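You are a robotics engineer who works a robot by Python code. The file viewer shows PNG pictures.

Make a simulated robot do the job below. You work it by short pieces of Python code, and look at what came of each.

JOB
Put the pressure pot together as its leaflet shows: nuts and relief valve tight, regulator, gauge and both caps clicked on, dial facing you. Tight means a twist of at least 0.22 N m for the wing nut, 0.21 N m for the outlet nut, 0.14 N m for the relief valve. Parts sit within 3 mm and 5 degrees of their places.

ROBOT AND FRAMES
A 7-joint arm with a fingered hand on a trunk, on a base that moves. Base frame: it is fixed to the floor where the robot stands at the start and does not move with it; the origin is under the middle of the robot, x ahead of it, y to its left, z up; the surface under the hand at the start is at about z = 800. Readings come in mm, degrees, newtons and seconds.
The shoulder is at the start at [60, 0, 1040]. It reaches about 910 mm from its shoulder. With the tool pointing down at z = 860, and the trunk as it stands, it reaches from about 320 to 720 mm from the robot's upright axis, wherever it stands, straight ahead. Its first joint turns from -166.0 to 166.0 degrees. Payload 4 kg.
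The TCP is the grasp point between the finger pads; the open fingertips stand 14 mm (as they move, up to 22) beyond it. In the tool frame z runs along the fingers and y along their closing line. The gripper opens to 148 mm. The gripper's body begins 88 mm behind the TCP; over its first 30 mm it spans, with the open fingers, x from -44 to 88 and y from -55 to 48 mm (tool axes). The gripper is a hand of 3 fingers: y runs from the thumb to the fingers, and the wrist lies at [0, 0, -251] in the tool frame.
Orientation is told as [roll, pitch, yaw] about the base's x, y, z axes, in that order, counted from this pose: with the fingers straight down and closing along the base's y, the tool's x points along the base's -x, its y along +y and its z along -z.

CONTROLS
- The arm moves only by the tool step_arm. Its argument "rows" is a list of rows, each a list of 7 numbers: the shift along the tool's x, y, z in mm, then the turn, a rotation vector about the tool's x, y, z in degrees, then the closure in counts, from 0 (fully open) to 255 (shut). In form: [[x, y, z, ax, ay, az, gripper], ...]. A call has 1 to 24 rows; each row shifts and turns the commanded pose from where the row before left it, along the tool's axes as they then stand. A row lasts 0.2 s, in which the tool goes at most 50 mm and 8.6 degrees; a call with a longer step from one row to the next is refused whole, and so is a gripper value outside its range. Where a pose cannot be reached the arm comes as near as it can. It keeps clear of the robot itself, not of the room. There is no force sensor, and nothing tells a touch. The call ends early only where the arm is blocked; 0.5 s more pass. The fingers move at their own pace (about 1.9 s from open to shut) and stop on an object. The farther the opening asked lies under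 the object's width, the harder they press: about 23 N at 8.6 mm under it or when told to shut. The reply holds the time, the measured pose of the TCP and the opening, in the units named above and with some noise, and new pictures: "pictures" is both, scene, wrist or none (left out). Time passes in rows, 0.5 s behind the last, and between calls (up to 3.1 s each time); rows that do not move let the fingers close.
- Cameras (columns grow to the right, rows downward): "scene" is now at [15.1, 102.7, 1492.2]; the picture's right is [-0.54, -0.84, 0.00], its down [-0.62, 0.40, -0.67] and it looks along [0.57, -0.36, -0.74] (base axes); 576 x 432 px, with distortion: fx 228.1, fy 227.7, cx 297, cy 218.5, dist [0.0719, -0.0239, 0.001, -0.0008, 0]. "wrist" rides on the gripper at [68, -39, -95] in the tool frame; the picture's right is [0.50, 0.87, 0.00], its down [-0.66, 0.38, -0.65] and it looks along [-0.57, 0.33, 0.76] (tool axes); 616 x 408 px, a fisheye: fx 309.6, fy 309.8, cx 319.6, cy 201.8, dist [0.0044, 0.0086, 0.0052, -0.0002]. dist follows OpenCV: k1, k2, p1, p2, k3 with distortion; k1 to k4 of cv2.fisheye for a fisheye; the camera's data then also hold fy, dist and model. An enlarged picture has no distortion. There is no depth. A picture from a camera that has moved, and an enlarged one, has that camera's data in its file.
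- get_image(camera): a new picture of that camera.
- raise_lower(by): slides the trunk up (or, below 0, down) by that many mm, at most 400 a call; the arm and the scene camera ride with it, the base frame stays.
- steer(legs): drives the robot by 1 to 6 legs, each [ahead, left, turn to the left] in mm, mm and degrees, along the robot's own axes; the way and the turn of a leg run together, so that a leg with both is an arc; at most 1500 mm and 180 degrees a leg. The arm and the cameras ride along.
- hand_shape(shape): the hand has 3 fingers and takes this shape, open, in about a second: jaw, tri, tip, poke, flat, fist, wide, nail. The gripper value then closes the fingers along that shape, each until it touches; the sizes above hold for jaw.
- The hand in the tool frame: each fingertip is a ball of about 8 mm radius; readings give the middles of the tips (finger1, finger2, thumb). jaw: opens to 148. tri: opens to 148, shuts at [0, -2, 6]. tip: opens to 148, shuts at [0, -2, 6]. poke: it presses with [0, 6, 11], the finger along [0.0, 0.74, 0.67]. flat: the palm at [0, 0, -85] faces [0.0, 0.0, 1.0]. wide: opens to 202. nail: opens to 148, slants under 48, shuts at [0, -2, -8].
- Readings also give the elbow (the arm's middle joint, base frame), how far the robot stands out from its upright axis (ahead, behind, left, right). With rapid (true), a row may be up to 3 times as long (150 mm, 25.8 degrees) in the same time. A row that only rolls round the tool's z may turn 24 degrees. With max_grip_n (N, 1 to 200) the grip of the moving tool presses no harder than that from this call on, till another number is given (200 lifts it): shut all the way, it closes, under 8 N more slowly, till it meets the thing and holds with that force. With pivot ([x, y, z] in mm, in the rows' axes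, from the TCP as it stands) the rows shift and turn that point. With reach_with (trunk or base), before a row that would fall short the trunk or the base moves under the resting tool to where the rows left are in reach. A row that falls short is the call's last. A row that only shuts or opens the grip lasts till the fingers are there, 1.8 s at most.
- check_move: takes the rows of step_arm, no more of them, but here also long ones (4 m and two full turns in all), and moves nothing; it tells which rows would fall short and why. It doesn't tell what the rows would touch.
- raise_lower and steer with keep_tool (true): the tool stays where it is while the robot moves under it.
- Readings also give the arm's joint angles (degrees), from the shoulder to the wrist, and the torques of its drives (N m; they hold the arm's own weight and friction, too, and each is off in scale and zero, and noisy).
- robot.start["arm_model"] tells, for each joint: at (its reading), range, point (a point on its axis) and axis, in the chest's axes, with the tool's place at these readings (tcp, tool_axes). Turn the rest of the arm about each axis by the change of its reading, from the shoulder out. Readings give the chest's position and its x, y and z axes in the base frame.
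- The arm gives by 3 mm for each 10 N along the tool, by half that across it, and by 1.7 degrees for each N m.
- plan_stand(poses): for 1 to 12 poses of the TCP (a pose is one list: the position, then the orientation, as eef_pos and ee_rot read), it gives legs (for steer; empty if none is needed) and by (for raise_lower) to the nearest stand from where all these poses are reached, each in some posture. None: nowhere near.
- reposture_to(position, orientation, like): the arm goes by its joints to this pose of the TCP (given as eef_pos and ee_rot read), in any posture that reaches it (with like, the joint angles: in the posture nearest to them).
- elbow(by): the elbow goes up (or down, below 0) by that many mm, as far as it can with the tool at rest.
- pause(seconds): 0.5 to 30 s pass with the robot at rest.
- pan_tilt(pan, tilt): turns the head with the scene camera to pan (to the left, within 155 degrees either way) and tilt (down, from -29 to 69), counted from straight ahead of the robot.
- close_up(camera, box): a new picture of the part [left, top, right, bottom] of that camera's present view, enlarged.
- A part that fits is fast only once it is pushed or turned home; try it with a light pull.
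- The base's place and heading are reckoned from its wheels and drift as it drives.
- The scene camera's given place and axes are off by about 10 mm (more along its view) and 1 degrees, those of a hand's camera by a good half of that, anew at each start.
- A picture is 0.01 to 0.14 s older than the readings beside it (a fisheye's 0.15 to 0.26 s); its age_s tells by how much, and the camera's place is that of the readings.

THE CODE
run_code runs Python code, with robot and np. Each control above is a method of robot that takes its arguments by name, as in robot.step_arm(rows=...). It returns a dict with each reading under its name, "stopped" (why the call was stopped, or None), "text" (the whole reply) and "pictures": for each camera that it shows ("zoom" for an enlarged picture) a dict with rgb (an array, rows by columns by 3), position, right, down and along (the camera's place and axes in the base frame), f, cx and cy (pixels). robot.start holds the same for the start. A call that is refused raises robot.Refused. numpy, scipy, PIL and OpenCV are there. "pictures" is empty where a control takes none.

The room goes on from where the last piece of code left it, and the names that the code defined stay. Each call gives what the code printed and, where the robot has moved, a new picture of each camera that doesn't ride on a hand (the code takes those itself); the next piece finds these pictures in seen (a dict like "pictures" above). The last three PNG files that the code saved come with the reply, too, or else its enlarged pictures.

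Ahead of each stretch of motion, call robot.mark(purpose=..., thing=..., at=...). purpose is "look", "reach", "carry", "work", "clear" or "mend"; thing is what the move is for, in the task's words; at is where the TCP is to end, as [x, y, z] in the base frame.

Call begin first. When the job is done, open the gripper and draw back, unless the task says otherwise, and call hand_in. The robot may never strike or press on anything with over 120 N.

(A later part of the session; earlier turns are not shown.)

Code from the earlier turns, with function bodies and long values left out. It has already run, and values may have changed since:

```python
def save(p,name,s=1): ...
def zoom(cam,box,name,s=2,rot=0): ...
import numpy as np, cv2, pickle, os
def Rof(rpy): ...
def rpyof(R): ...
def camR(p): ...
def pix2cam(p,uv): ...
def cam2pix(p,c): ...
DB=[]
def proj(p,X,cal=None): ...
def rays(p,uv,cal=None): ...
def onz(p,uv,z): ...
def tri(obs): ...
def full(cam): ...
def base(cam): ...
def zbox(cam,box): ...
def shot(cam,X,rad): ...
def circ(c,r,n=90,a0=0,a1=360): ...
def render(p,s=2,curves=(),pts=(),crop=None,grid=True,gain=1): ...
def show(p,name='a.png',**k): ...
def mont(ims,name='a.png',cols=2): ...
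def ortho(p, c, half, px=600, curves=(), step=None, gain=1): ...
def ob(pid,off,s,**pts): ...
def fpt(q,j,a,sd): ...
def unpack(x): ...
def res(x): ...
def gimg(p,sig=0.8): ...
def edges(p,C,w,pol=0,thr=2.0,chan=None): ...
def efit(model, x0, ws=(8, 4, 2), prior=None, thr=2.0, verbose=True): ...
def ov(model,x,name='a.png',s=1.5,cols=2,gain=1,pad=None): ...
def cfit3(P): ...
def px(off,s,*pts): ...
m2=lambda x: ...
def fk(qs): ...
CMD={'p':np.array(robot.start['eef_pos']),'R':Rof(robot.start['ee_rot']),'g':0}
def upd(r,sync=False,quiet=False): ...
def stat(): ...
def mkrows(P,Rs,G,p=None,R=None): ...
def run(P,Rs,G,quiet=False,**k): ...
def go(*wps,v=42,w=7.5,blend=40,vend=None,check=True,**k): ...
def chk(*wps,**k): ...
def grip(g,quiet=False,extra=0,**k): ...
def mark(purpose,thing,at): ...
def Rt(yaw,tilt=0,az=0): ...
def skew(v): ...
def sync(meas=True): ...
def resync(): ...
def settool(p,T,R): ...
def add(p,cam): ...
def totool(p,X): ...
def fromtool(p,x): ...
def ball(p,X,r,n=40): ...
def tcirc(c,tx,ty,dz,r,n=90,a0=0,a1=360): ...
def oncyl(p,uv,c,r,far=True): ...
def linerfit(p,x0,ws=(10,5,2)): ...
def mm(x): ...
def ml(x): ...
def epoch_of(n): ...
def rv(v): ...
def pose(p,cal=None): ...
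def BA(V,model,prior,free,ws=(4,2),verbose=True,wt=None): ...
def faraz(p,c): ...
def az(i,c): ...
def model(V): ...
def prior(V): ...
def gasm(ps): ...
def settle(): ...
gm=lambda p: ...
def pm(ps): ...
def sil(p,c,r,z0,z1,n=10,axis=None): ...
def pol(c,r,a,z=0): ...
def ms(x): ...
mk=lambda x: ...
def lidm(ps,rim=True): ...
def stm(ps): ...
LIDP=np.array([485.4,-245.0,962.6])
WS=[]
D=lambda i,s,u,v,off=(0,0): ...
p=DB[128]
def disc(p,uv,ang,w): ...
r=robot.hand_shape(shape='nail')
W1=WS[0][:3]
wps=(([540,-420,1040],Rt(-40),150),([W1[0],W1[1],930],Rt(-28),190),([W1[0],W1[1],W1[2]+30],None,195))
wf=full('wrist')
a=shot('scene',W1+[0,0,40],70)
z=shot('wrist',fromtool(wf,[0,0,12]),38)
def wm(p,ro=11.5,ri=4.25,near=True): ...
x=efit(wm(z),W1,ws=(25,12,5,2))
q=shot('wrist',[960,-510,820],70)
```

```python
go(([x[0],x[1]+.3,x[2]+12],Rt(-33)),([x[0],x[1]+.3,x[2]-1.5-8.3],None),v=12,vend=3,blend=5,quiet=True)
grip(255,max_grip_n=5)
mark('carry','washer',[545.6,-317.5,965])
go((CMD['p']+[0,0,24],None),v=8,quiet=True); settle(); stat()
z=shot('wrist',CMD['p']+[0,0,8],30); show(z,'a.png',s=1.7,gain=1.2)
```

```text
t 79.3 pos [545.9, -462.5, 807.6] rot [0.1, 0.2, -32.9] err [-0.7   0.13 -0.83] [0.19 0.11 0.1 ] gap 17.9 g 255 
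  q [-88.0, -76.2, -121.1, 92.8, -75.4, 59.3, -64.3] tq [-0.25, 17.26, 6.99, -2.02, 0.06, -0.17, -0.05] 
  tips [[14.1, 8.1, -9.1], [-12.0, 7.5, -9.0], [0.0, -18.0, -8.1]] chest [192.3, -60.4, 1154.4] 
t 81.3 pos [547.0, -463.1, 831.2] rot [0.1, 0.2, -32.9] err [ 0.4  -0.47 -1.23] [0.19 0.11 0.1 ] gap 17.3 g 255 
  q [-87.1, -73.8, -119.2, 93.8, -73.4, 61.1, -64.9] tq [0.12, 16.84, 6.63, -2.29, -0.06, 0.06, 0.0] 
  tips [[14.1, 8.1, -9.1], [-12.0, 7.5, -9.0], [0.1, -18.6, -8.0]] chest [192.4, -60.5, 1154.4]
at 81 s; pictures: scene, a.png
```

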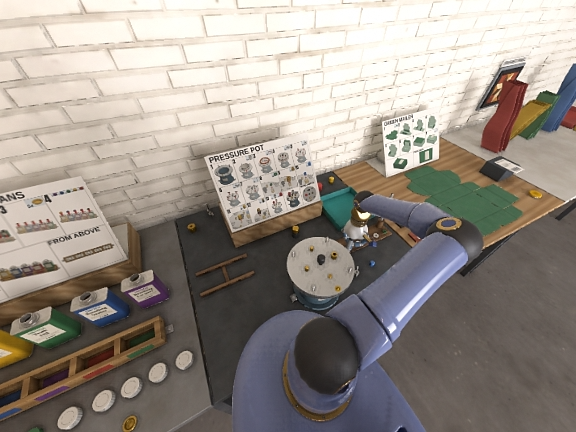

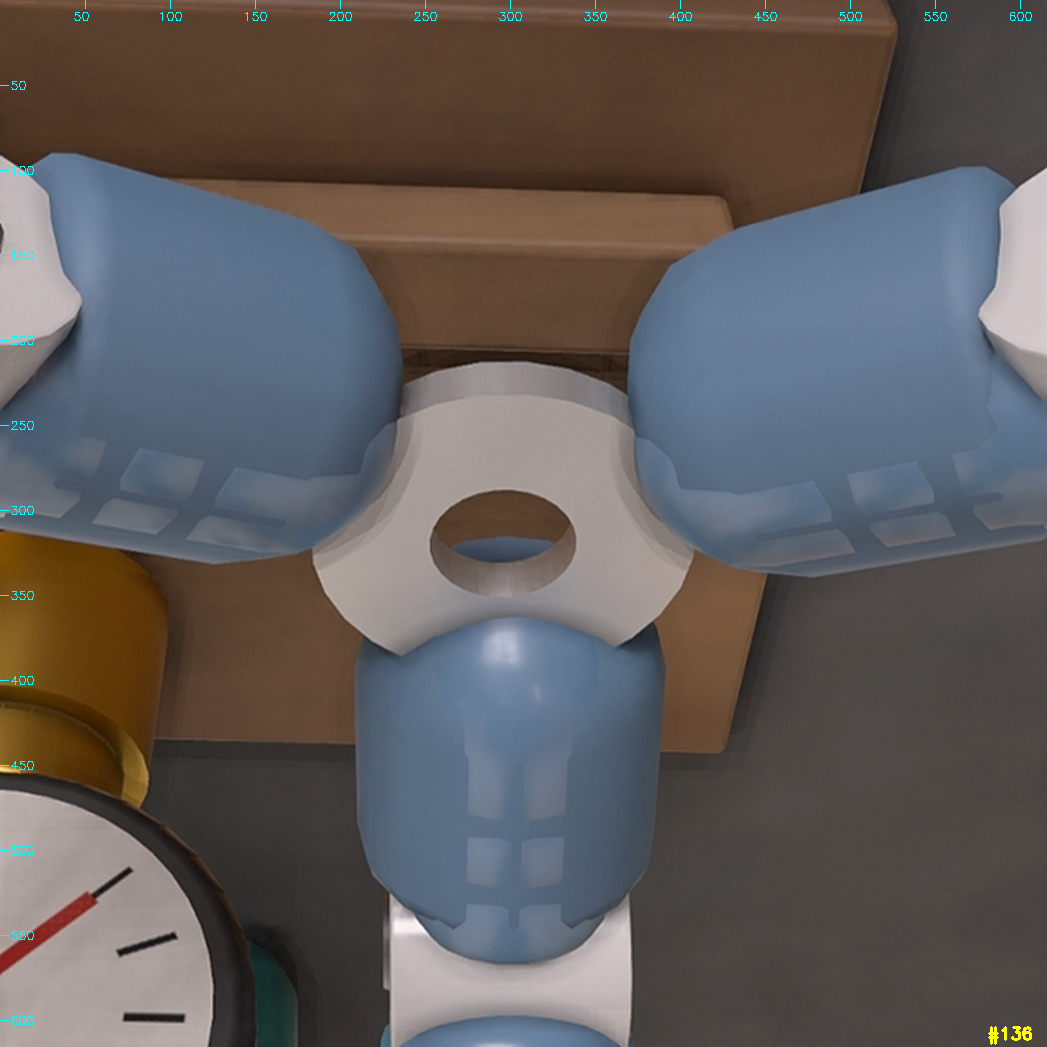

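```python
def ringm(p,ro,ri,h):
    def m(x):
        a=faraz(p,x); T=lambda dz,r,n,a0,a1:(p,tcirc(x[:3],x[3],x[4],dz,r,n,a+a0,a+a1),0)
        return [T(0,ro,14,155,205),T(-h,ro,14,158,202),T(0,ro,10,36,78),T(0,ro,10,-78,-36),T(0,ri,40,0,360),T(-h,ri,10,-35,35)]
    return m
def inhand_washer(z,g0=(0,0,-9.8)):
    m=ringm(z,11.5,4.37,3); best=None
    x=efit(lambda x:m(np.r_[x,0,0]),fromtool(z,g0),ws=(30,15,8),verbose=False)
    x=efit(m,np.r_[x,0,0],ws=(8,4,2)); print('in hand',totool(z,x[:3]),'tilt',x[3:]); return x,m
xw,m=inhand_washer(z); ov(m,xw,'a.png',s=1.3)
STUDS={k:pol([485.5,-244.8,949.7],94.23,-5.31+a,37) for k,a in (('A',-45),('B',45),('C',135),('D',-135))}; print(STUDS)
wps=(([540,-440,900],None),([560,-400,1010],None),(STUDS['A']+[0,0,25],None),(STUDS['A']+[0,0,12],None))
chk(*wps)
```

```text
fit [ 546.36 -463.22  843.29    0.09   -1.38] n 98 of 98 med 0.14 px in 0.99
in hand [ -0.13  -0.63 -10.85] tilt [ 0.09 -1.38]
{'A': array([ 545.68, -317.31,  986.7 ]), 'B': array([ 558.01, -184.62,  986.7 ]), 'C': array([ 425.32, -172.29,  986.7 ]), 'D': array([ 412.99, -304.98,  986.7 ])}
9 rows: every row is in reach
fingertips at the last pose, as now bent (base frame): [[538.0, -303.0, 1007.0], [560.0, -318.0, 1007.0], [536.0, -333.0, 1006.0]]
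at 81 s; pictures: scene, a.png
```

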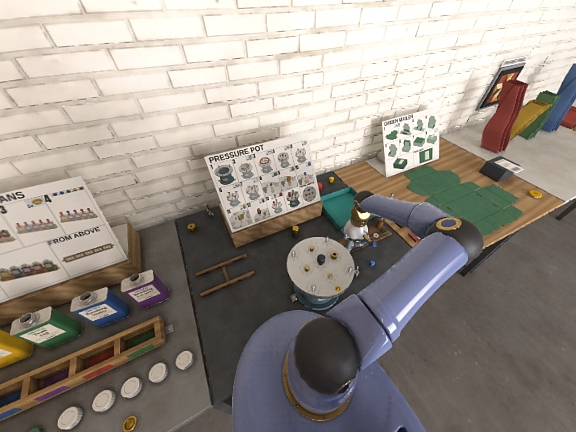

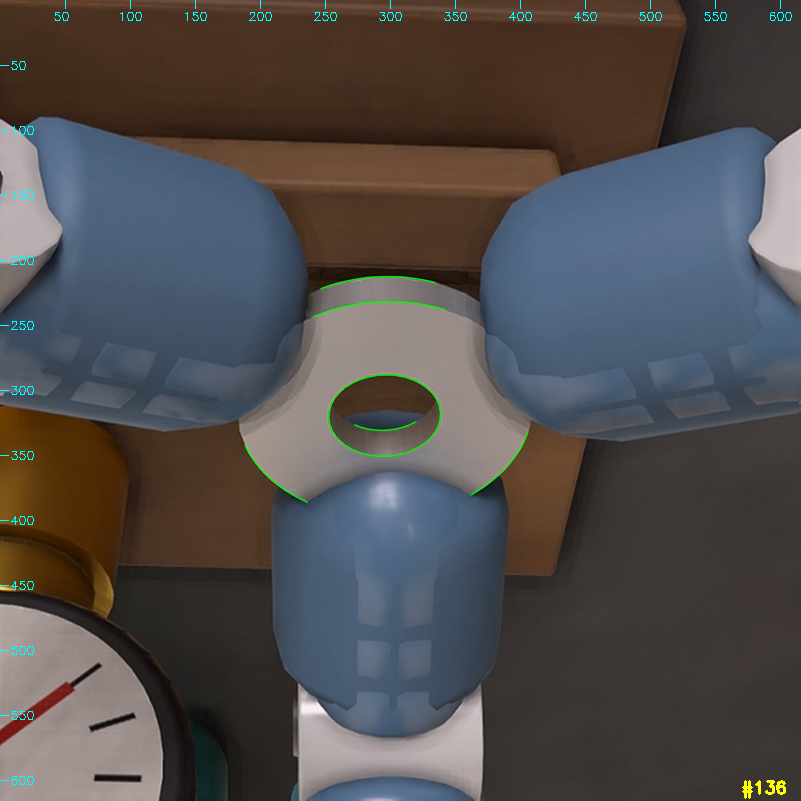

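```python
WH=totool(z,xw[:3])
def over(k,H,dz,R=None):
    R=CMD['R'] if R is None else R; o=R@H; return np.r_[STUDS[k][:2]+[.4,.6]-o[:2],STUDS[k][2]+dz]
wps=(([543,-450,900],None),([550,-425,1015],None),(over('A',WH,26),None),(over('A',WH,14),None))
go(*wps,v=38,blend=40,vend=4,quiet=True); settle(); sync(); stat()
z=shot('wrist',CMD['p']+[0,0,-8],34); wf=full('wrist')
xw,m=inhand_washer(z,WH)
xl=efit(lambda x:[(wf,circ(x[:3],110.19,120),-1)],LIDP+[.4,.6,1],ws=(8,4,2))
c=STUDS['A']+xl-LIDP
show(z,'a.png',s=1.7,gain=1.2,curves=[circ(c,2.94)]+sil(z,c,4,c[2]-22,c[2]-1)); show(wf,'b.png',s=2,curves=[circ(xl,110.19)])
```

```text
t 84.5 pos [546.7, -317.1, 1000.9] rot [0.1, 0.2, -32.9] err [ 0.29 -0.77  0.18] [0.17 0.1  0.09] gap 18.0 g 255 
  q [-80.1, -50.5, -99.1, 118.0, -56.3, 66.2, -49.7] tq [0.14, 11.52, 5.71, -3.98, -0.04, 0.07, -0.02] 
  tips [[14.2, 7.4, -9.4], [-12.9, 5.9, -9.1], [0.1, -18.6, -8.0]] chest [192.4, -60.4, 1154.4] 
fit [ 546.48 -317.3  1011.81    1.77   -0.26] n 95 of 98 med 0.12 px in 0.99
in hand [ -0.58  -0.78 -11.09] tilt [ 1.77 -0.26]
fit [ 485.15 -244.3   963.26] n 33 of 120 med 0.12 px in 0.91
at 84 s; pictures: scene, a.png, b.png
```

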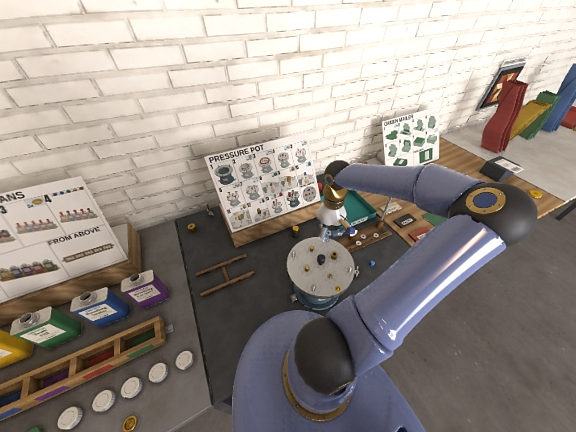

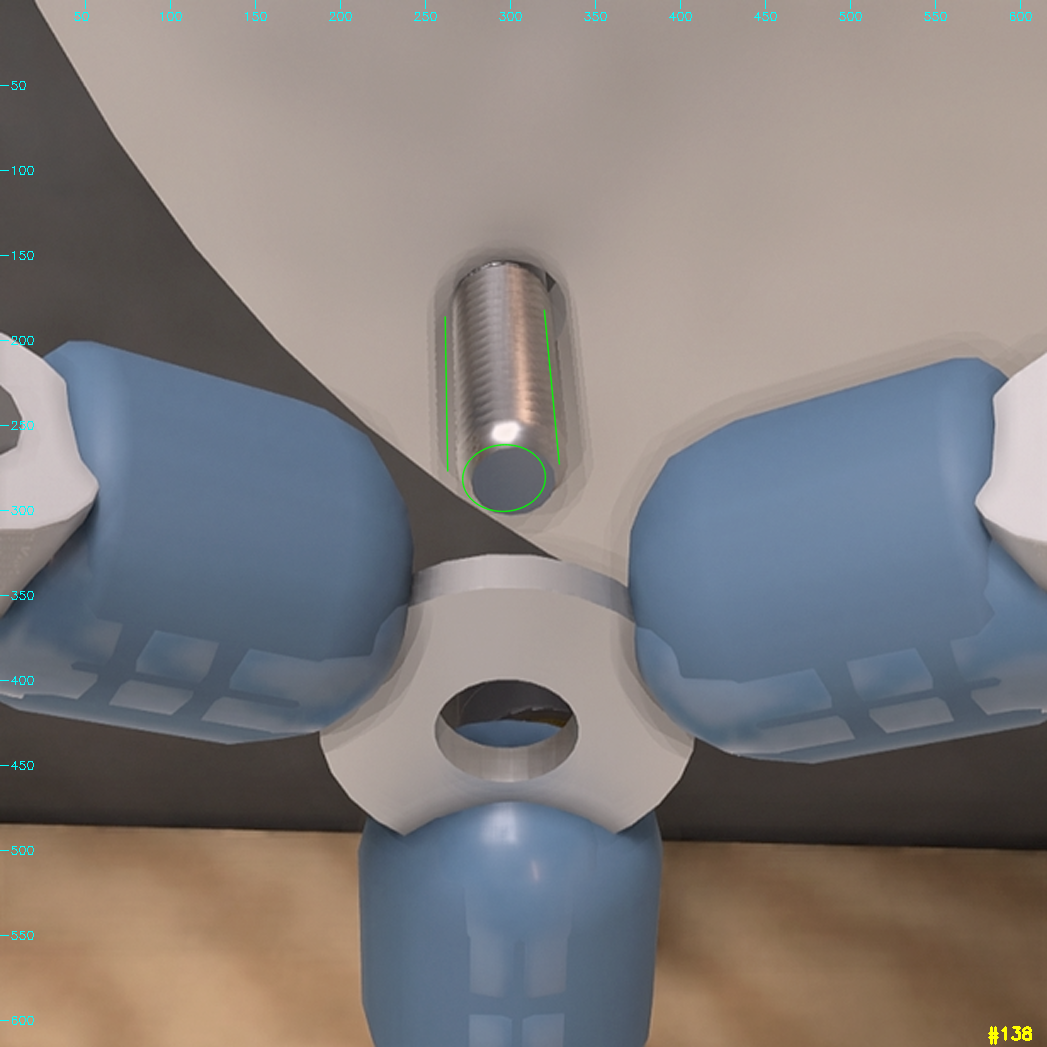

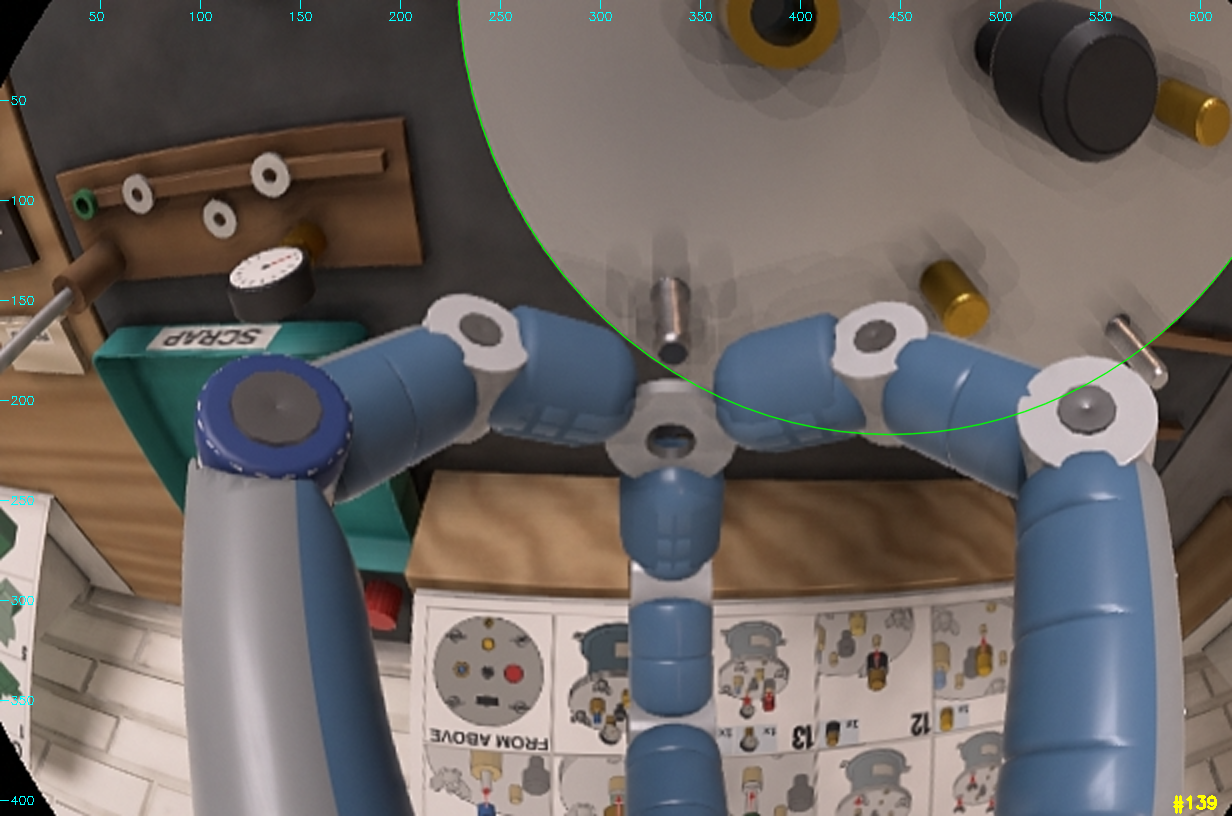

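```python
def lidfit(x0=None,boxes=([120,0,560,20],)):
    ps=[base('wrist')]+[zbox('wrist',b) for b in boxes]
    x0=LIDP+[0,.5,.7] if x0 is None else x0
    x=efit(lambda x:[(p,tcirc(x[:3],x[3],x[4],0,110.19,180),-1) for p in ps],np.r_[x0[:3],0,0],ws=(10,5,2),prior=lambda x:x[3:]/.15)
    return x
def lidz(xl,c): n=rv([xl[3],xl[4],0])[:,2]; return xl[2]-(n[:2]@(np.array(c[:2])-xl[:2]))/n[2]
def pinm(z,ztop,rt,rs,h0,h1):
    return lambda x:[(z,circ([x[0],x[1],ztop],rt,40),0)]+[(z,s,0) for s in sil(z,x,rs,ztop-h1,ztop-h0,14)]
def studfit(z,xl,k):
    c=STUDS[k]+xl[:3]-LIDP; zt=lidz(xl,c)+24.1; m=pinm(z,zt,2.9,3.9,2,18)
    x=efit(m,c[:2],ws=(14,7,3,2)); return np.r_[x,zt],m
xl=lidfit(); st,m2=studfit(z,xl,'A'); print(st,'washer',xw[:3],'d',st[:2]-xw[:2])
show(z,'a.png',s=4,crop=[220,130,380,330],curves=[c[1] for c in m2(st)],gain=1.3)
```

```text
fit [ 485.16 -244.18  963.39   -0.04   -0.01] n 112 of 360 med 0.15 px in 0.84
fit [ 545.66 -315.89] n 62 of 68 med 1.02 px in 0.34
[ 545.66 -315.89  987.55] washer [ 546.48 -317.3  1011.81] d [-0.82  1.41]
at 84 s; pictures: a.png
```

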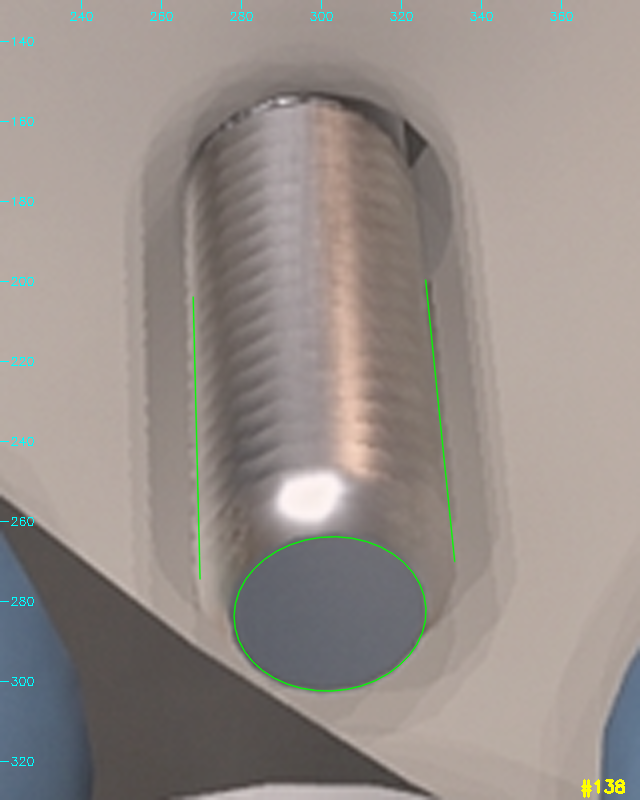

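```python
def studfit(z,xl,k,c=None):
    c=STUDS[k]+xl[:3]-LIDP if c is None else c; zt=lidz(xl,c)+24.1; m=lambda x:[(z,circ([x[0],x[1],zt],3.0,48),0)]
    x=efit(m,c[:2],ws=(14,7,3,2)); return np.r_[x,zt],m
st,m2=studfit(z,xl,'A'); d=st[:2]-xw[:2]; print(d)
p0=np.r_[CMD['p'][:2]+d,CMD['p'][2]]; gap=xw[2]-3-st[2]
go((p0-[0,0,6],None),(p0-[0,0,gap-2],None),(p0-[0,0,gap+7],None),v=6,blend=2,vend=3,quiet=True); settle(); stat()
z=shot('wrist',CMD['p']+[0,0,4],30); show(z,'a.png',s=1.5,gain=1.2)
```

```text
fit [ 545.59 -315.97] n 48 of 48 med 0.18 px in 0.92
[-0.89  1.33]
t 86.4 pos [545.2, -314.7, 974.1] rot [0.1, 0.2, -32.9] err [-0.32  0.3   1.64] [0.17 0.1  0.09] gap 17.1 g 255 
  q [-81.9, -52.2, -102.9, 119.6, -59.7, 63.0, -47.6] tq [0.1, 12.1, 5.77, -3.6, -0.04, 0.07, -0.01] 
  tips [[14.5, 7.7, -9.6], [-13.1, 6.6, -7.7], [0.0, -16.7, -7.9]] chest [192.4, -60.4, 1154.4]
at 86 s; pictures: scene, a.png
```

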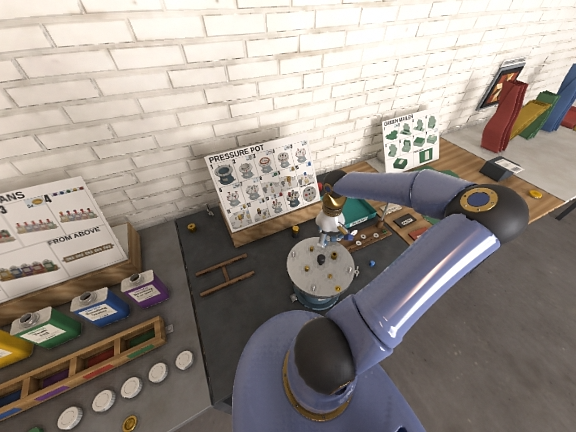

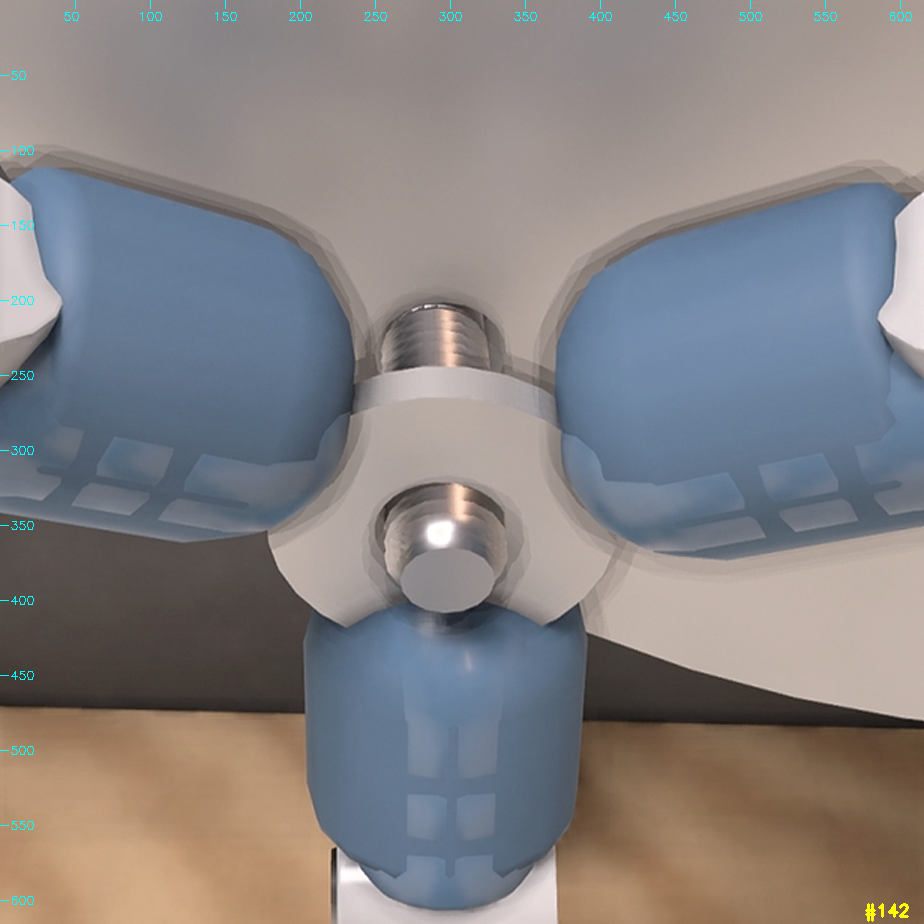

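```python
go((np.r_[CMD['p'][:2],lidz(xl,st)+.7],None),v=5,vend=2,quiet=True)
mark('clear','washer',CMD['p']+[0,0,40])
grip(197,quiet=True)
go((CMD['p']+[0,0,40],None),v=25,quiet=True); settle(); sync()
z=shot('wrist',STUDS['A']-[0,0,18],30); c1=render(z,s=1.2)
W2=WS[1][:3]+[1,.4,1]
mark('reach','washer',W2)
wps=(([545,-440,1005],Rt(-60)),([W2[0],W2[1],920],Rt(-84)),([W2[0],W2[1],W2[2]+26],None,197))
chk(*wps); go(*wps,blend=45,vend=5,quiet=True); settle(); sync(); stat()
wf=full('wrist'); z=shot('wrist',fromtool(wf,[0,0,18]),34)
x=efit(wm(z,11.5,4.37),W2,ws=(25,12,5,2)); print(totool(z,x))
mont([c1,render(z,s=1.2,curves=[c[1] for c in wm(z,11.5,4.37)(x)])]); show(wf,'b.png',s=1.8)
```

```text
11 rows: every row is in reach
fingertips at the last pose, as now bent (base frame): [[555.0, -487.0, 851.0], [560.0, -529.0, 851.0], [521.0, -512.0, 852.0]]
t 93.5 pos [546.0, -509.7, 844.3] rot [0.0, 0.2, -84.1] err [ 0.02 -0.41  0.46] [ 0.18  0.02 -0.09] gap 32.6 g 197 
  q [-90.9, -70.7, -125.7, 83.8, -62.9, 59.3, -25.3] tq [0.13, 18.5, 5.91, -3.17, -0.03, 0.1, -0.01] 
  tips [[21.4, 11.9, -7.7], [-20.5, 11.7, -7.7], [-0.1, -24.8, -9.5]] chest [192.4, -60.5, 1154.4] 
fit [ 545.91 -508.69  818.26] n 89 of 90 med 0.13 px in 0.99
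[ 0.59 -0.   25.58]
at 94 s; pictures: scene, a.png, b.png
```

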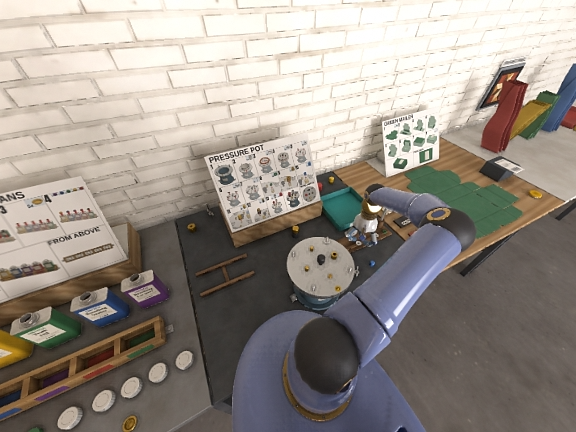

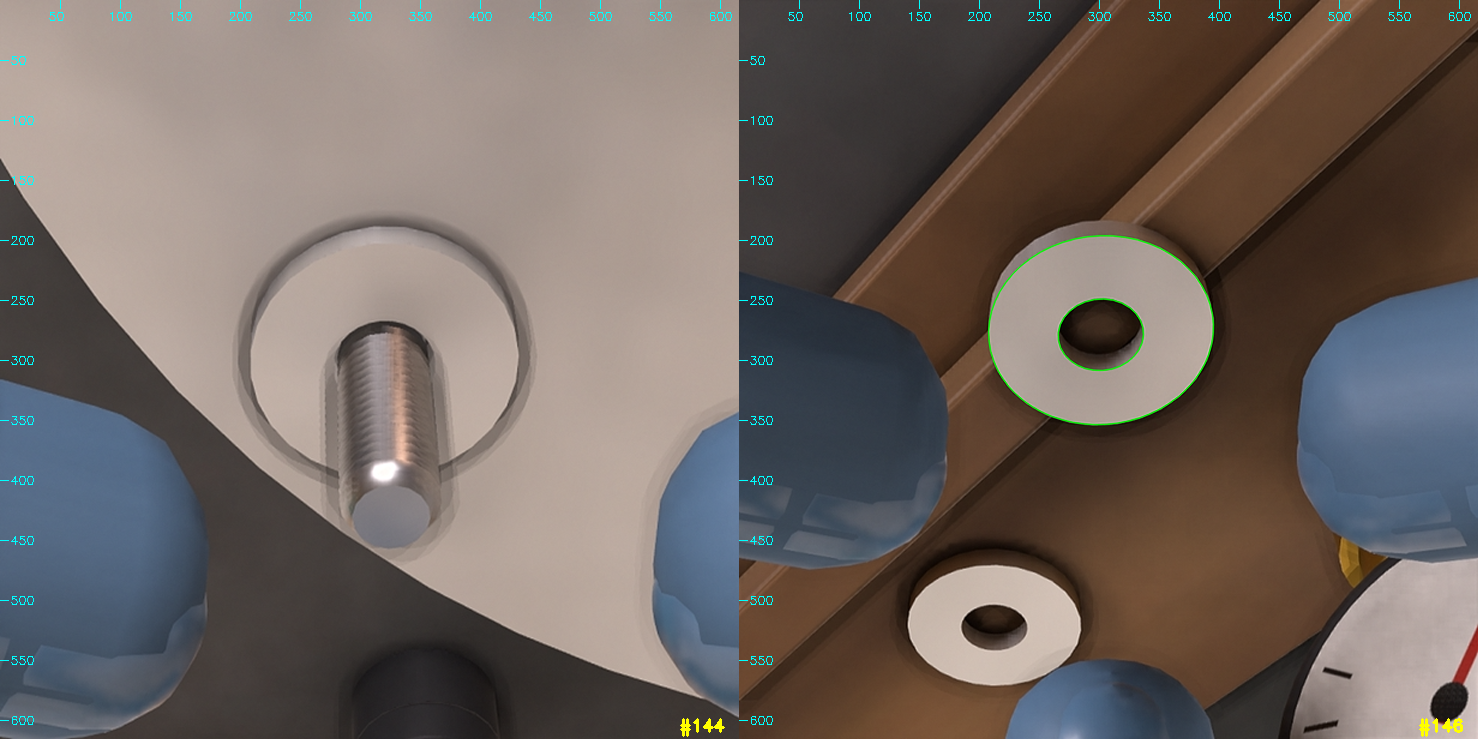

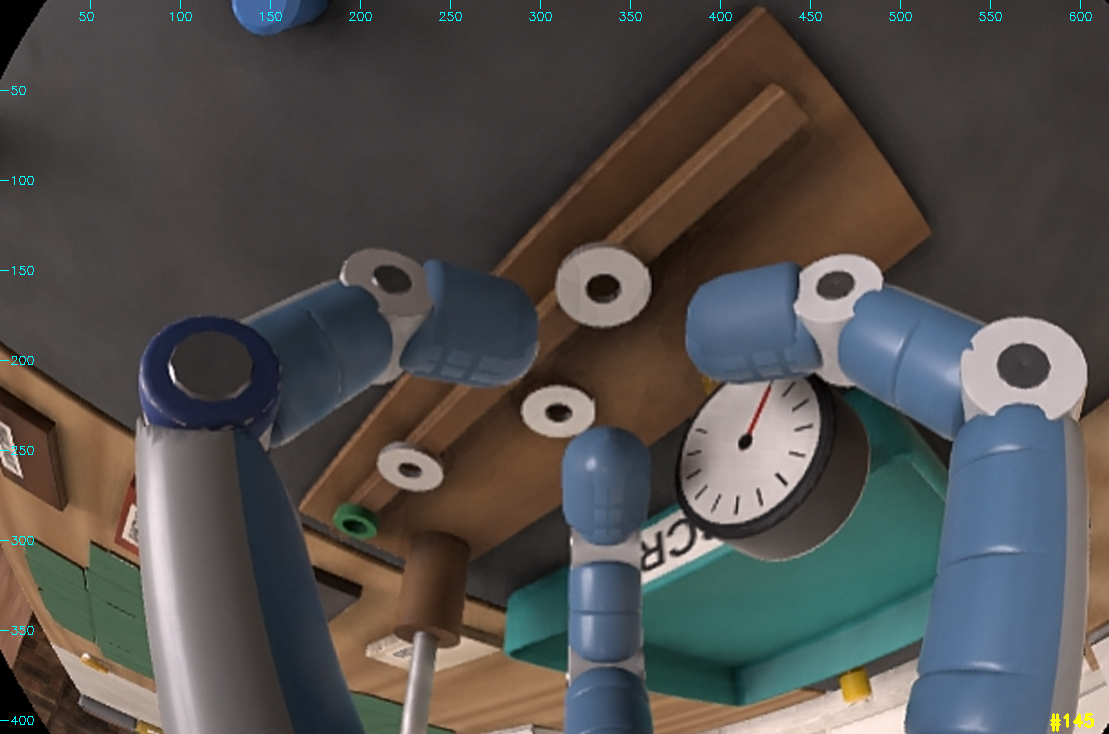

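```python
print('rail',onz(z,px((739,0),1.2,(1395,0),(1135,225),(1505,0),(1208,277),(1050,418),(860,585)),x[2]-3)-x)
def vcirc(c,az,off,r,n=48,a0=0,a1=360):
    a=np.radians(np.linspace(a0,a1,n))[:,None]; nn=np.array([np.cos(np.radians(az)),np.sin(np.radians(az)),0]); u=np.array([-nn[1],nn[0],0])
    return np.array(c)+nn*off+r*(np.cos(a)*u+np.sin(a)*np.array([0,0,1.]))
ps=[DB[130],wf,DB[129],DB[139]]
mg=lambda t:[(p,vcirc(t[:3],t[3],0,t[4]),-1) for p in ps]
tg=efit(mg,[579.5,-502.8,855,174.7,17.5],ws=(5,3,1.5))
mg2=lambda t:[(p,vcirc(tg[:3],tg[3],-t[0],t[1],20,40,140),0) for p in ps]
tg2=efit(mg2,[15,20],ws=(6,3,1.5))
ov(lambda _:mg(tg)+mg2(tg2),0,'a.png',pad=25,gain=1.3)
```

```text
rail [[  0.69  41.27  -3.  ]
 [ -3.87  10.72  -3.  ]
 [  8.47  46.93  -3.  ]
 [  5.84  10.48  -3.  ]
 [  3.53 -13.44  -3.  ]
 [ -0.09 -48.18  -3.  ]]
fit [ 577.72 -502.37  855.22  174.11   18.58] n 152 of 192 med 0.50 px in 0.67
fit [19.23 20.16] n 49 of 80 med 0.32 px in 0.69
at 94 s; pictures: a.png
```

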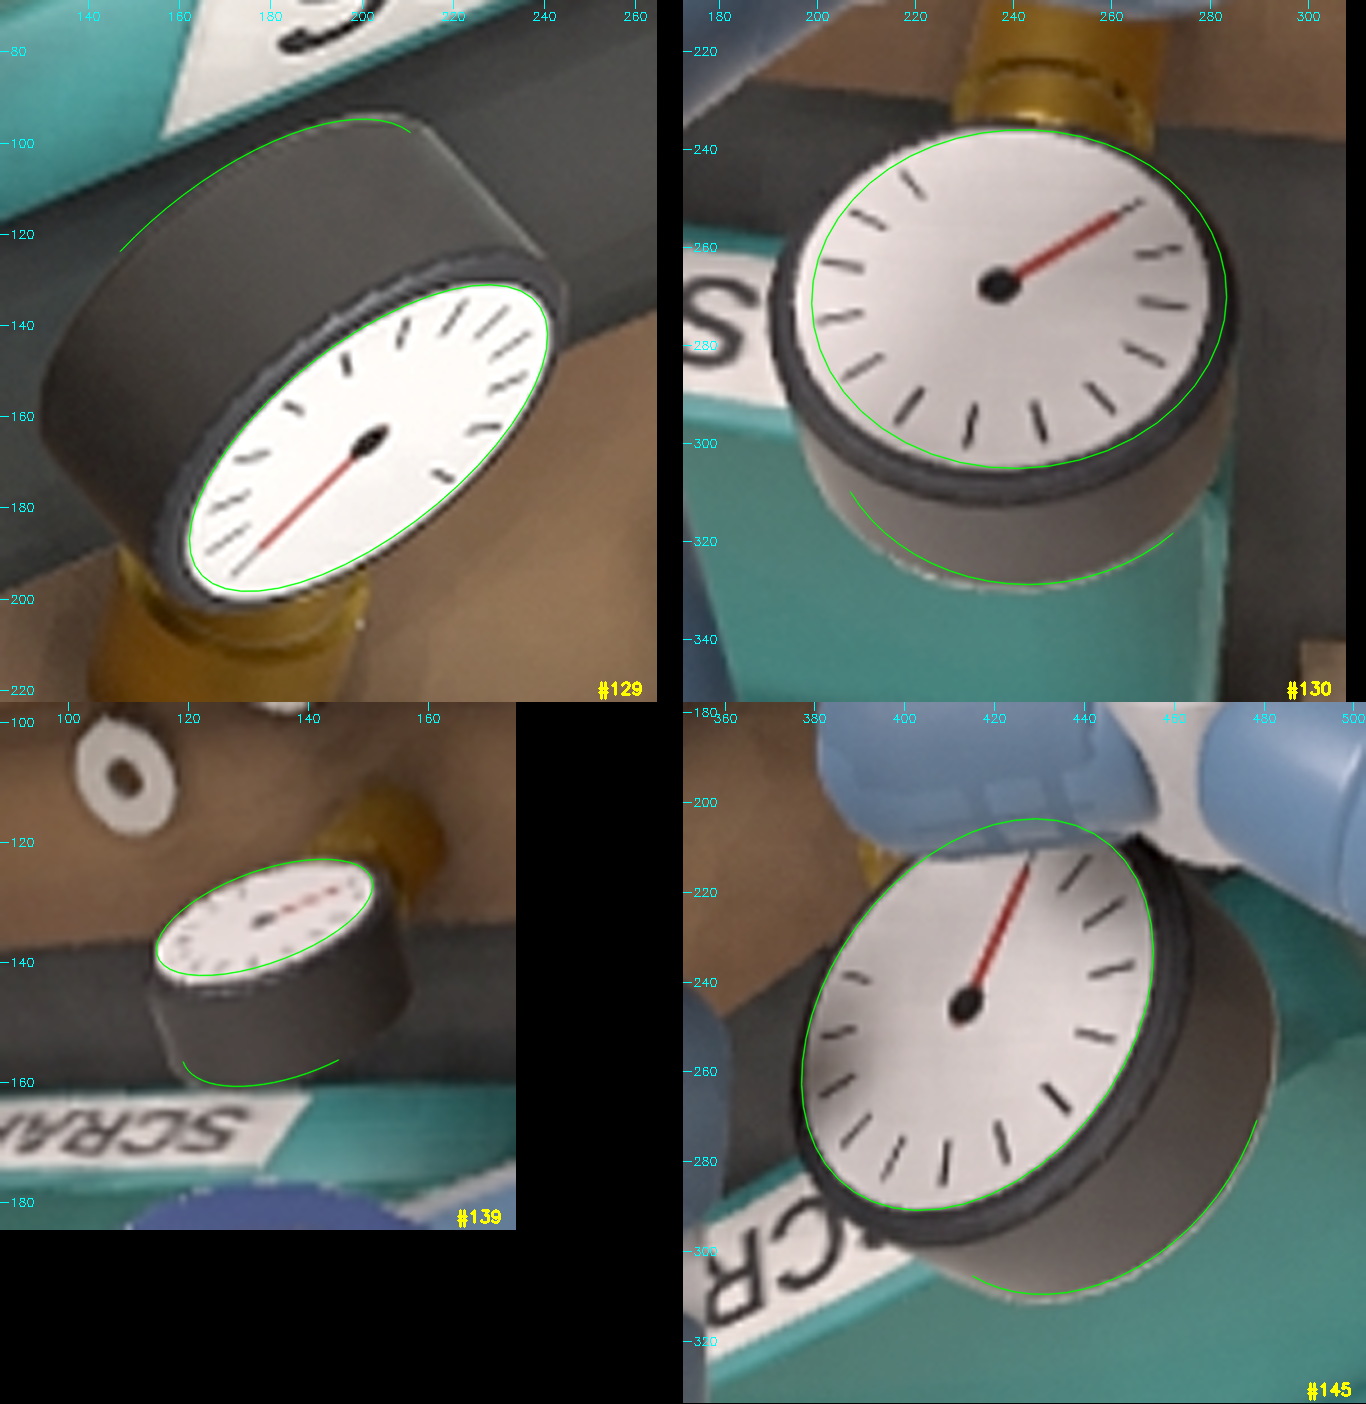

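```python
go(([x[0],x[1],x[2]+10],Rt(-87)),([x[0],x[1],x[2]-3-1.0],None),v=12,vend=3,blend=5)
grip(255,max_grip_n=5)
mark('carry','washer',STUDS['D']-[0,0,22])
go((CMD['p']+[0,0,20],None),v=8,quiet=True); settle(); stat()
z=shot('wrist',CMD['p']+[0,0,4],30); show(z,'a.png',s=1.5,gain=1.2)
```

```text
t 95.0 pos [545.6, -508.0, 813.9] rot [0.0, 0.3, -87.3] err [-0.31  0.69 -0.36] [ 0.3   0.01 -0.3 ] gap 32.5 g 197 
  q [-92.0, -73.5, -127.9, 82.7, -64.5, 56.9, -21.7] tq [0.42, 18.81, 5.68, -2.78, -0.02, 0.04, -0.01] 
  tips [[21.4, 11.9, -7.7], [-20.5, 11.7, -7.7], [-0.1, -24.8, -9.5]] chest [192.4, -60.4, 1154.4] 
t 96.5 pos [545.6, -508.0, 814.4] rot [0.0, 0.3, -87.3] err [-0.31  0.69  0.14] [ 0.3   0.01 -0.3 ] gap 17.4 g 255 
  q [-92.0, -73.4, -127.8, 82.8, -64.4, 56.9, -21.8] tq [0.23, 17.61, 5.1, -2.49, 0.01, 0.17, -0.01] 
  tips [[13.2, 6.3, -7.8], [-13.8, 8.2, -7.6], [0.3, -16.5, -7.7]] chest [192.4, -60.4, 1154.4] 
t 98.3 pos [544.5, -508.0, 834.2] rot [0.0, 0.3, -87.3] err [-1.41  0.69 -0.06] [ 0.3   0.01 -0.3 ] gap 16.9 g 255 
  q [-91.2, -71.5, -126.5, 83.6, -63.3, 58.4, -22.1] tq [0.13, 18.13, 5.8, -3.33, -0.02, 0.06, -0.01] 
  tips [[13.2, 6.3, -7.8], [-13.8, 8.2, -7.6], [0.3, -16.5, -7.7]] chest [192.4, -60.5, 1154.4]
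at 98 s; pictures: scene, a.png
```

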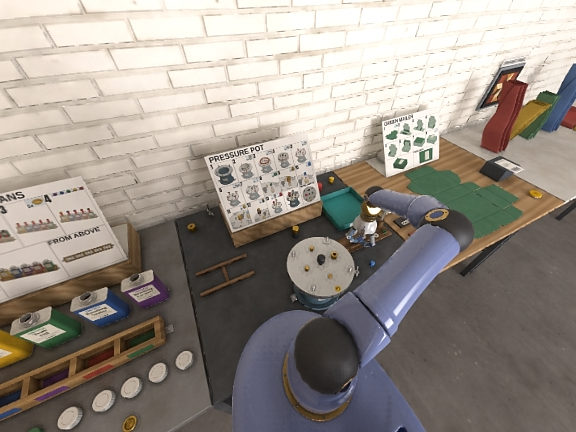

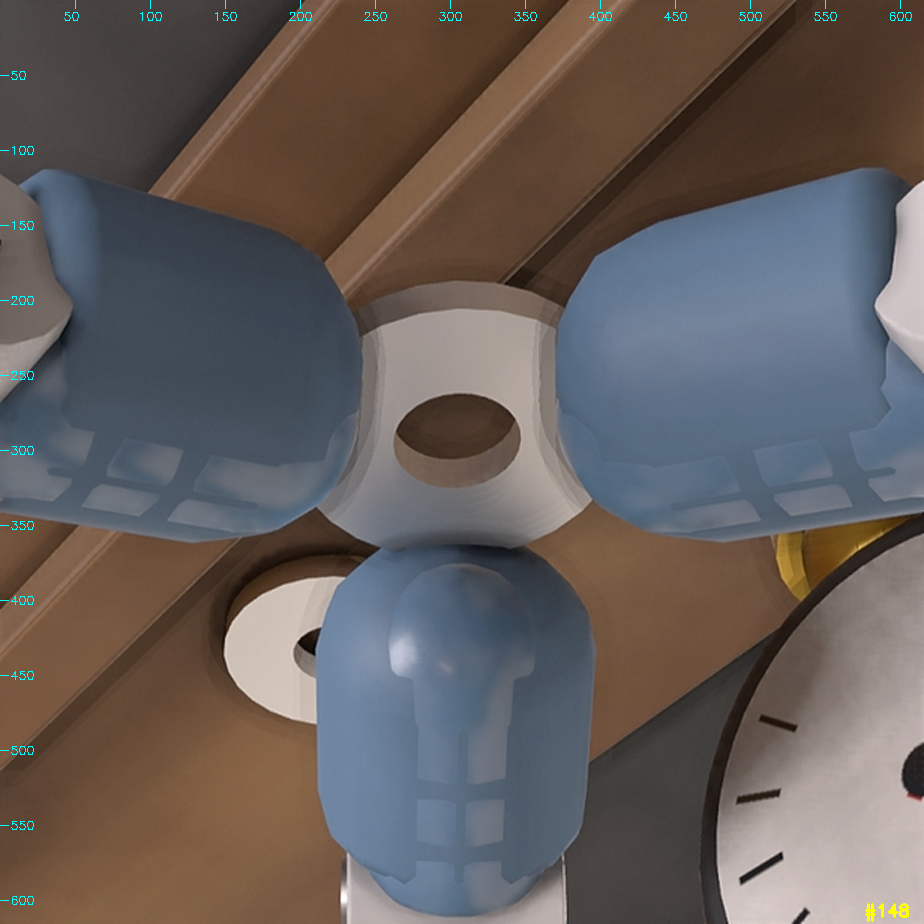

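```python
def ringfit(z,ro,ri,h,hole_px,g0,tilt0=(0,0),ws=(8,4,2)):
    # start from the hole's centre pixel
    o,d=rays(z,hole_px); zt=fromtool(z,g0)[2]; c=o+d[0]*(zt-o[2])/d[0,2]
    def m(x):
        a=faraz(z,x); T=lambda dz,r,n,a0,a1:(z,tcirc(x[:3],x[3],x[4],dz,r,n,a+a0,a+a1),0)
        return [T(0,ro,14,155,205),T(-h,ro,14,158,202),T(0,ro,8,30,62),T(0,ro,8,-62,-30),T(0,ri,40,0,360),T(-h,ri,10,-35,35)]
    x=efit(m,np.r_[c,tilt0],ws=ws); print('in hand',totool(z,x[:3]),'tilt',x[3:]); return x,m
xw,m=ringfit(z,11.5,4.37,3,px((0,0),1.5,(457,440)),[0,0,-2],ws=(14,10,6,4,2)); ov(m,xw,'a.png',s=1.3)
```

```text
fit [ 545.75 -507.87  837.49   -0.54    1.65] n 92 of 94 med 0.10 px in 1.00
in hand [ 0.82 -0.11 -3.23] tilt [-0.54  1.65]
at 98 s; pictures: a.png
```

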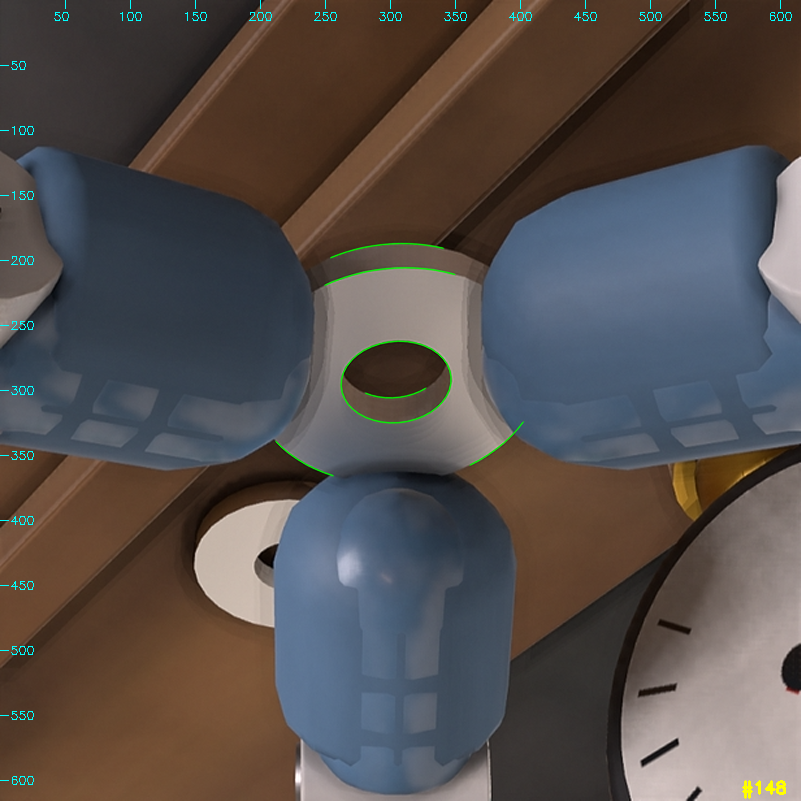

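```python
def washer_hover(k,via,R=None):
    global z,xw,xl,st,WH
    WH=totool(z,xw[:3]); hp=proj(z,xw[:3]); zo=z; up=21+WH[2]+3
    wps=(*via,(over(k,WH,up+12,R),R),(over(k,WH,up,R),None))
    chk(*wps); go(*wps,v=36,blend=40,vend=4,quiet=True); settle(); sync(); stat()
    z=shot('wrist',CMD['p']+[0,0,-10],34)
    xw,m=ringfit(z,11.5,4.37,3,proj(z,fromtool(z,WH)),WH,ws=(12,8,4,2))
    xl=lidfit(); st,m2=studfit(z,xl,k); print('d',st[:2]-xw[:2],'gap',xw[2]-3-st[2])
    show(z,'a.png',s=1.5,curves=[c[1] for c in m(xw)+m2(st)],gain=1.2)
washer_hover('D',(([535,-505,900],None),([450,-420,1020],None)))
```

```text
11 rows: every row is in reach
fingertips at the last pose, as now bent (base frame): [[420.0, -291.0, 1015.0], [422.0, -319.0, 1015.0], [396.0, -306.0, 1015.0]]
t 101.9 pos [412.2, -306.8, 1006.0] rot [0.0, 0.3, -87.3] err [-1.07 -1.27 -1.17] [ 0.26  0.02 -0.27] gap 16.8 g 255 
  q [-47.5, -33.6, -90.7, 136.8, -44.0, 52.4, -15.6] tq [0.12, 6.79, 3.52, -4.54, -0.03, 0.09, -0.01] 
  tips [[14.4, 6.3, -7.2], [-12.7, 7.4, -7.7], [-0.5, -17.4, -7.4]] chest [192.4, -60.4, 1154.4] 
fit [ 412.42 -304.53 1010.22   -0.34   -0.76] n 89 of 94 med 0.16 px in 0.99
in hand [ 1.04 -0.79 -3.05] tilt [-0.34 -0.76]
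fit [ 486.44 -244.21  963.43   -0.21   -0.16] n 141 of 360 med 0.26 px in 0.82
fit [ 414.49 -302.85] n 29 of 48 med 0.61 px in 0.55
d [2.07 1.69] gap 19.671844178109723
at 102 s; pictures: scene, a.png
```

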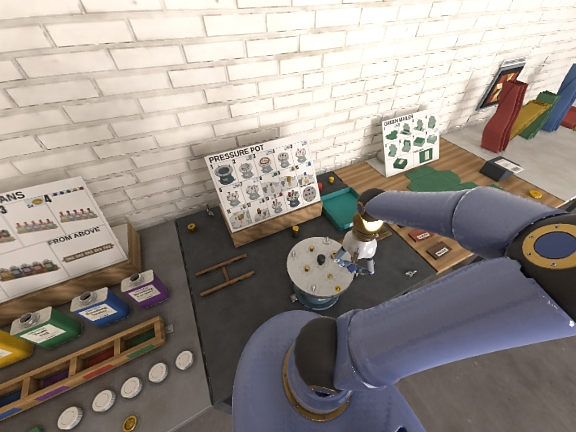

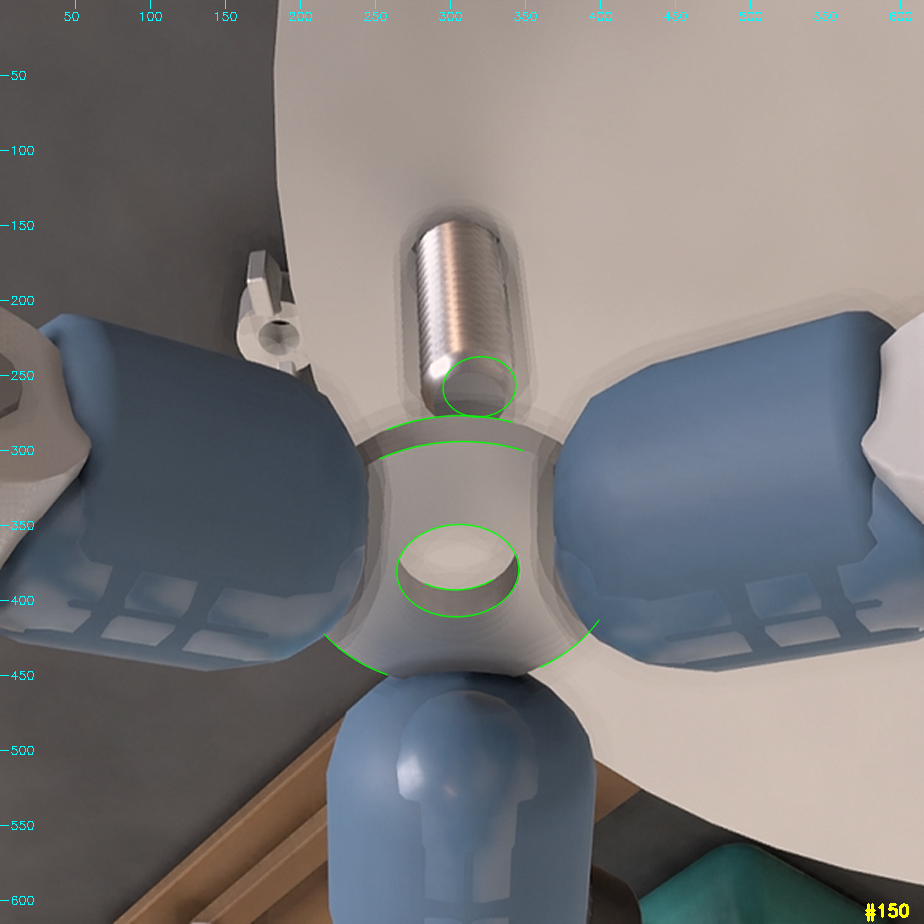

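```python
c=STUDS['D']+xl[:3]-LIDP; zt=lidz(xl,c)+24.1
print(c,zt)
uv=proj(z,c-[0,0,8])[0]
mont([render(z,s=5,crop=np.r_[uv-[60,90],uv+[60,70]],gain=1.2),render(z,s=5,crop=np.r_[uv-[60,90],uv+[60,70]],gain=1.2,curves=[circ([c[0],c[1],zt],3)]+sil(z,c,4,zt-24,zt-1))])
```

```text
[ 414.03 -304.19  987.53] 987.5498082629985
at 102 s; pictures: a.png
```

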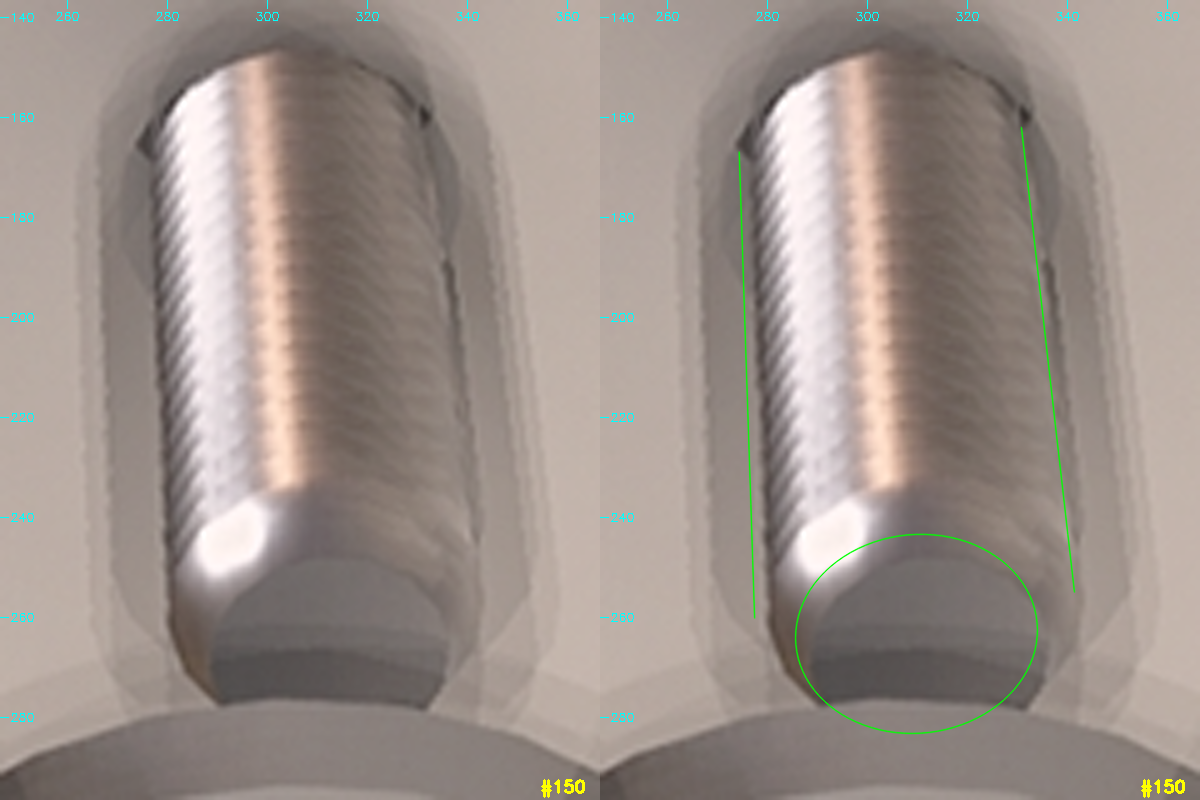

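```python
x0=(uv-[60,90]).astype(int); pc=px((0,0),5,(328.5,655))[0]+x0
st=onz(z,pc,zt)[0]; print(st-c)
st[:2]=efit(lambda x:[(z,circ([x[0],x[1],zt],3.0,36,faraz(z,c)+70,faraz(z,c)+290),0)],st[:2],ws=(2,1.5),thr=.8); print(st-c,'d',st[:2]-xw[:2])
def washer_down():
    d=st[:2]-xw[:2]; p0=np.r_[CMD['p'][:2]+d,CMD['p'][2]]; gap=xw[2]-3-st[2]; zl=lidz(xl,st)+.9
    go((p0-[0,0,6],None),(p0-[0,0,gap-2],None),(p0-[0,0,gap+8],None),v=6,blend=2,vend=3,quiet=True); settle(); stat()
    zz=shot('wrist',CMD['p']+[0,0,0],30); show(zz,'a.png',s=1.2,gain=1.2)
washer_down()
```

```text
[ 0.61 -0.33  0.02]
fit [ 414.68 -304.62] n 25 of 36 med 0.19 px in 0.88
[ 0.65 -0.43  0.02] d [ 2.25 -0.09]
t 103.8 pos [415.5, -305.4, 979.5] rot [0.0, 0.3, -87.3] err [-0.02  0.21  0.  ] [ 0.26  0.02 -0.27] gap 16.8 g 255 
  q [-53.9, -34.3, -98.6, 138.1, -48.4, 47.9, -12.3] tq [0.12, 7.8, 3.57, -4.07, -0.02, 0.06, -0.01] 
  tips [[14.2, 6.6, -7.9], [-12.7, 7.4, -7.7], [-0.5, -17.4, -7.4]] chest [192.4, -60.4, 1154.4]
at 104 s; pictures: scene, a.png
```

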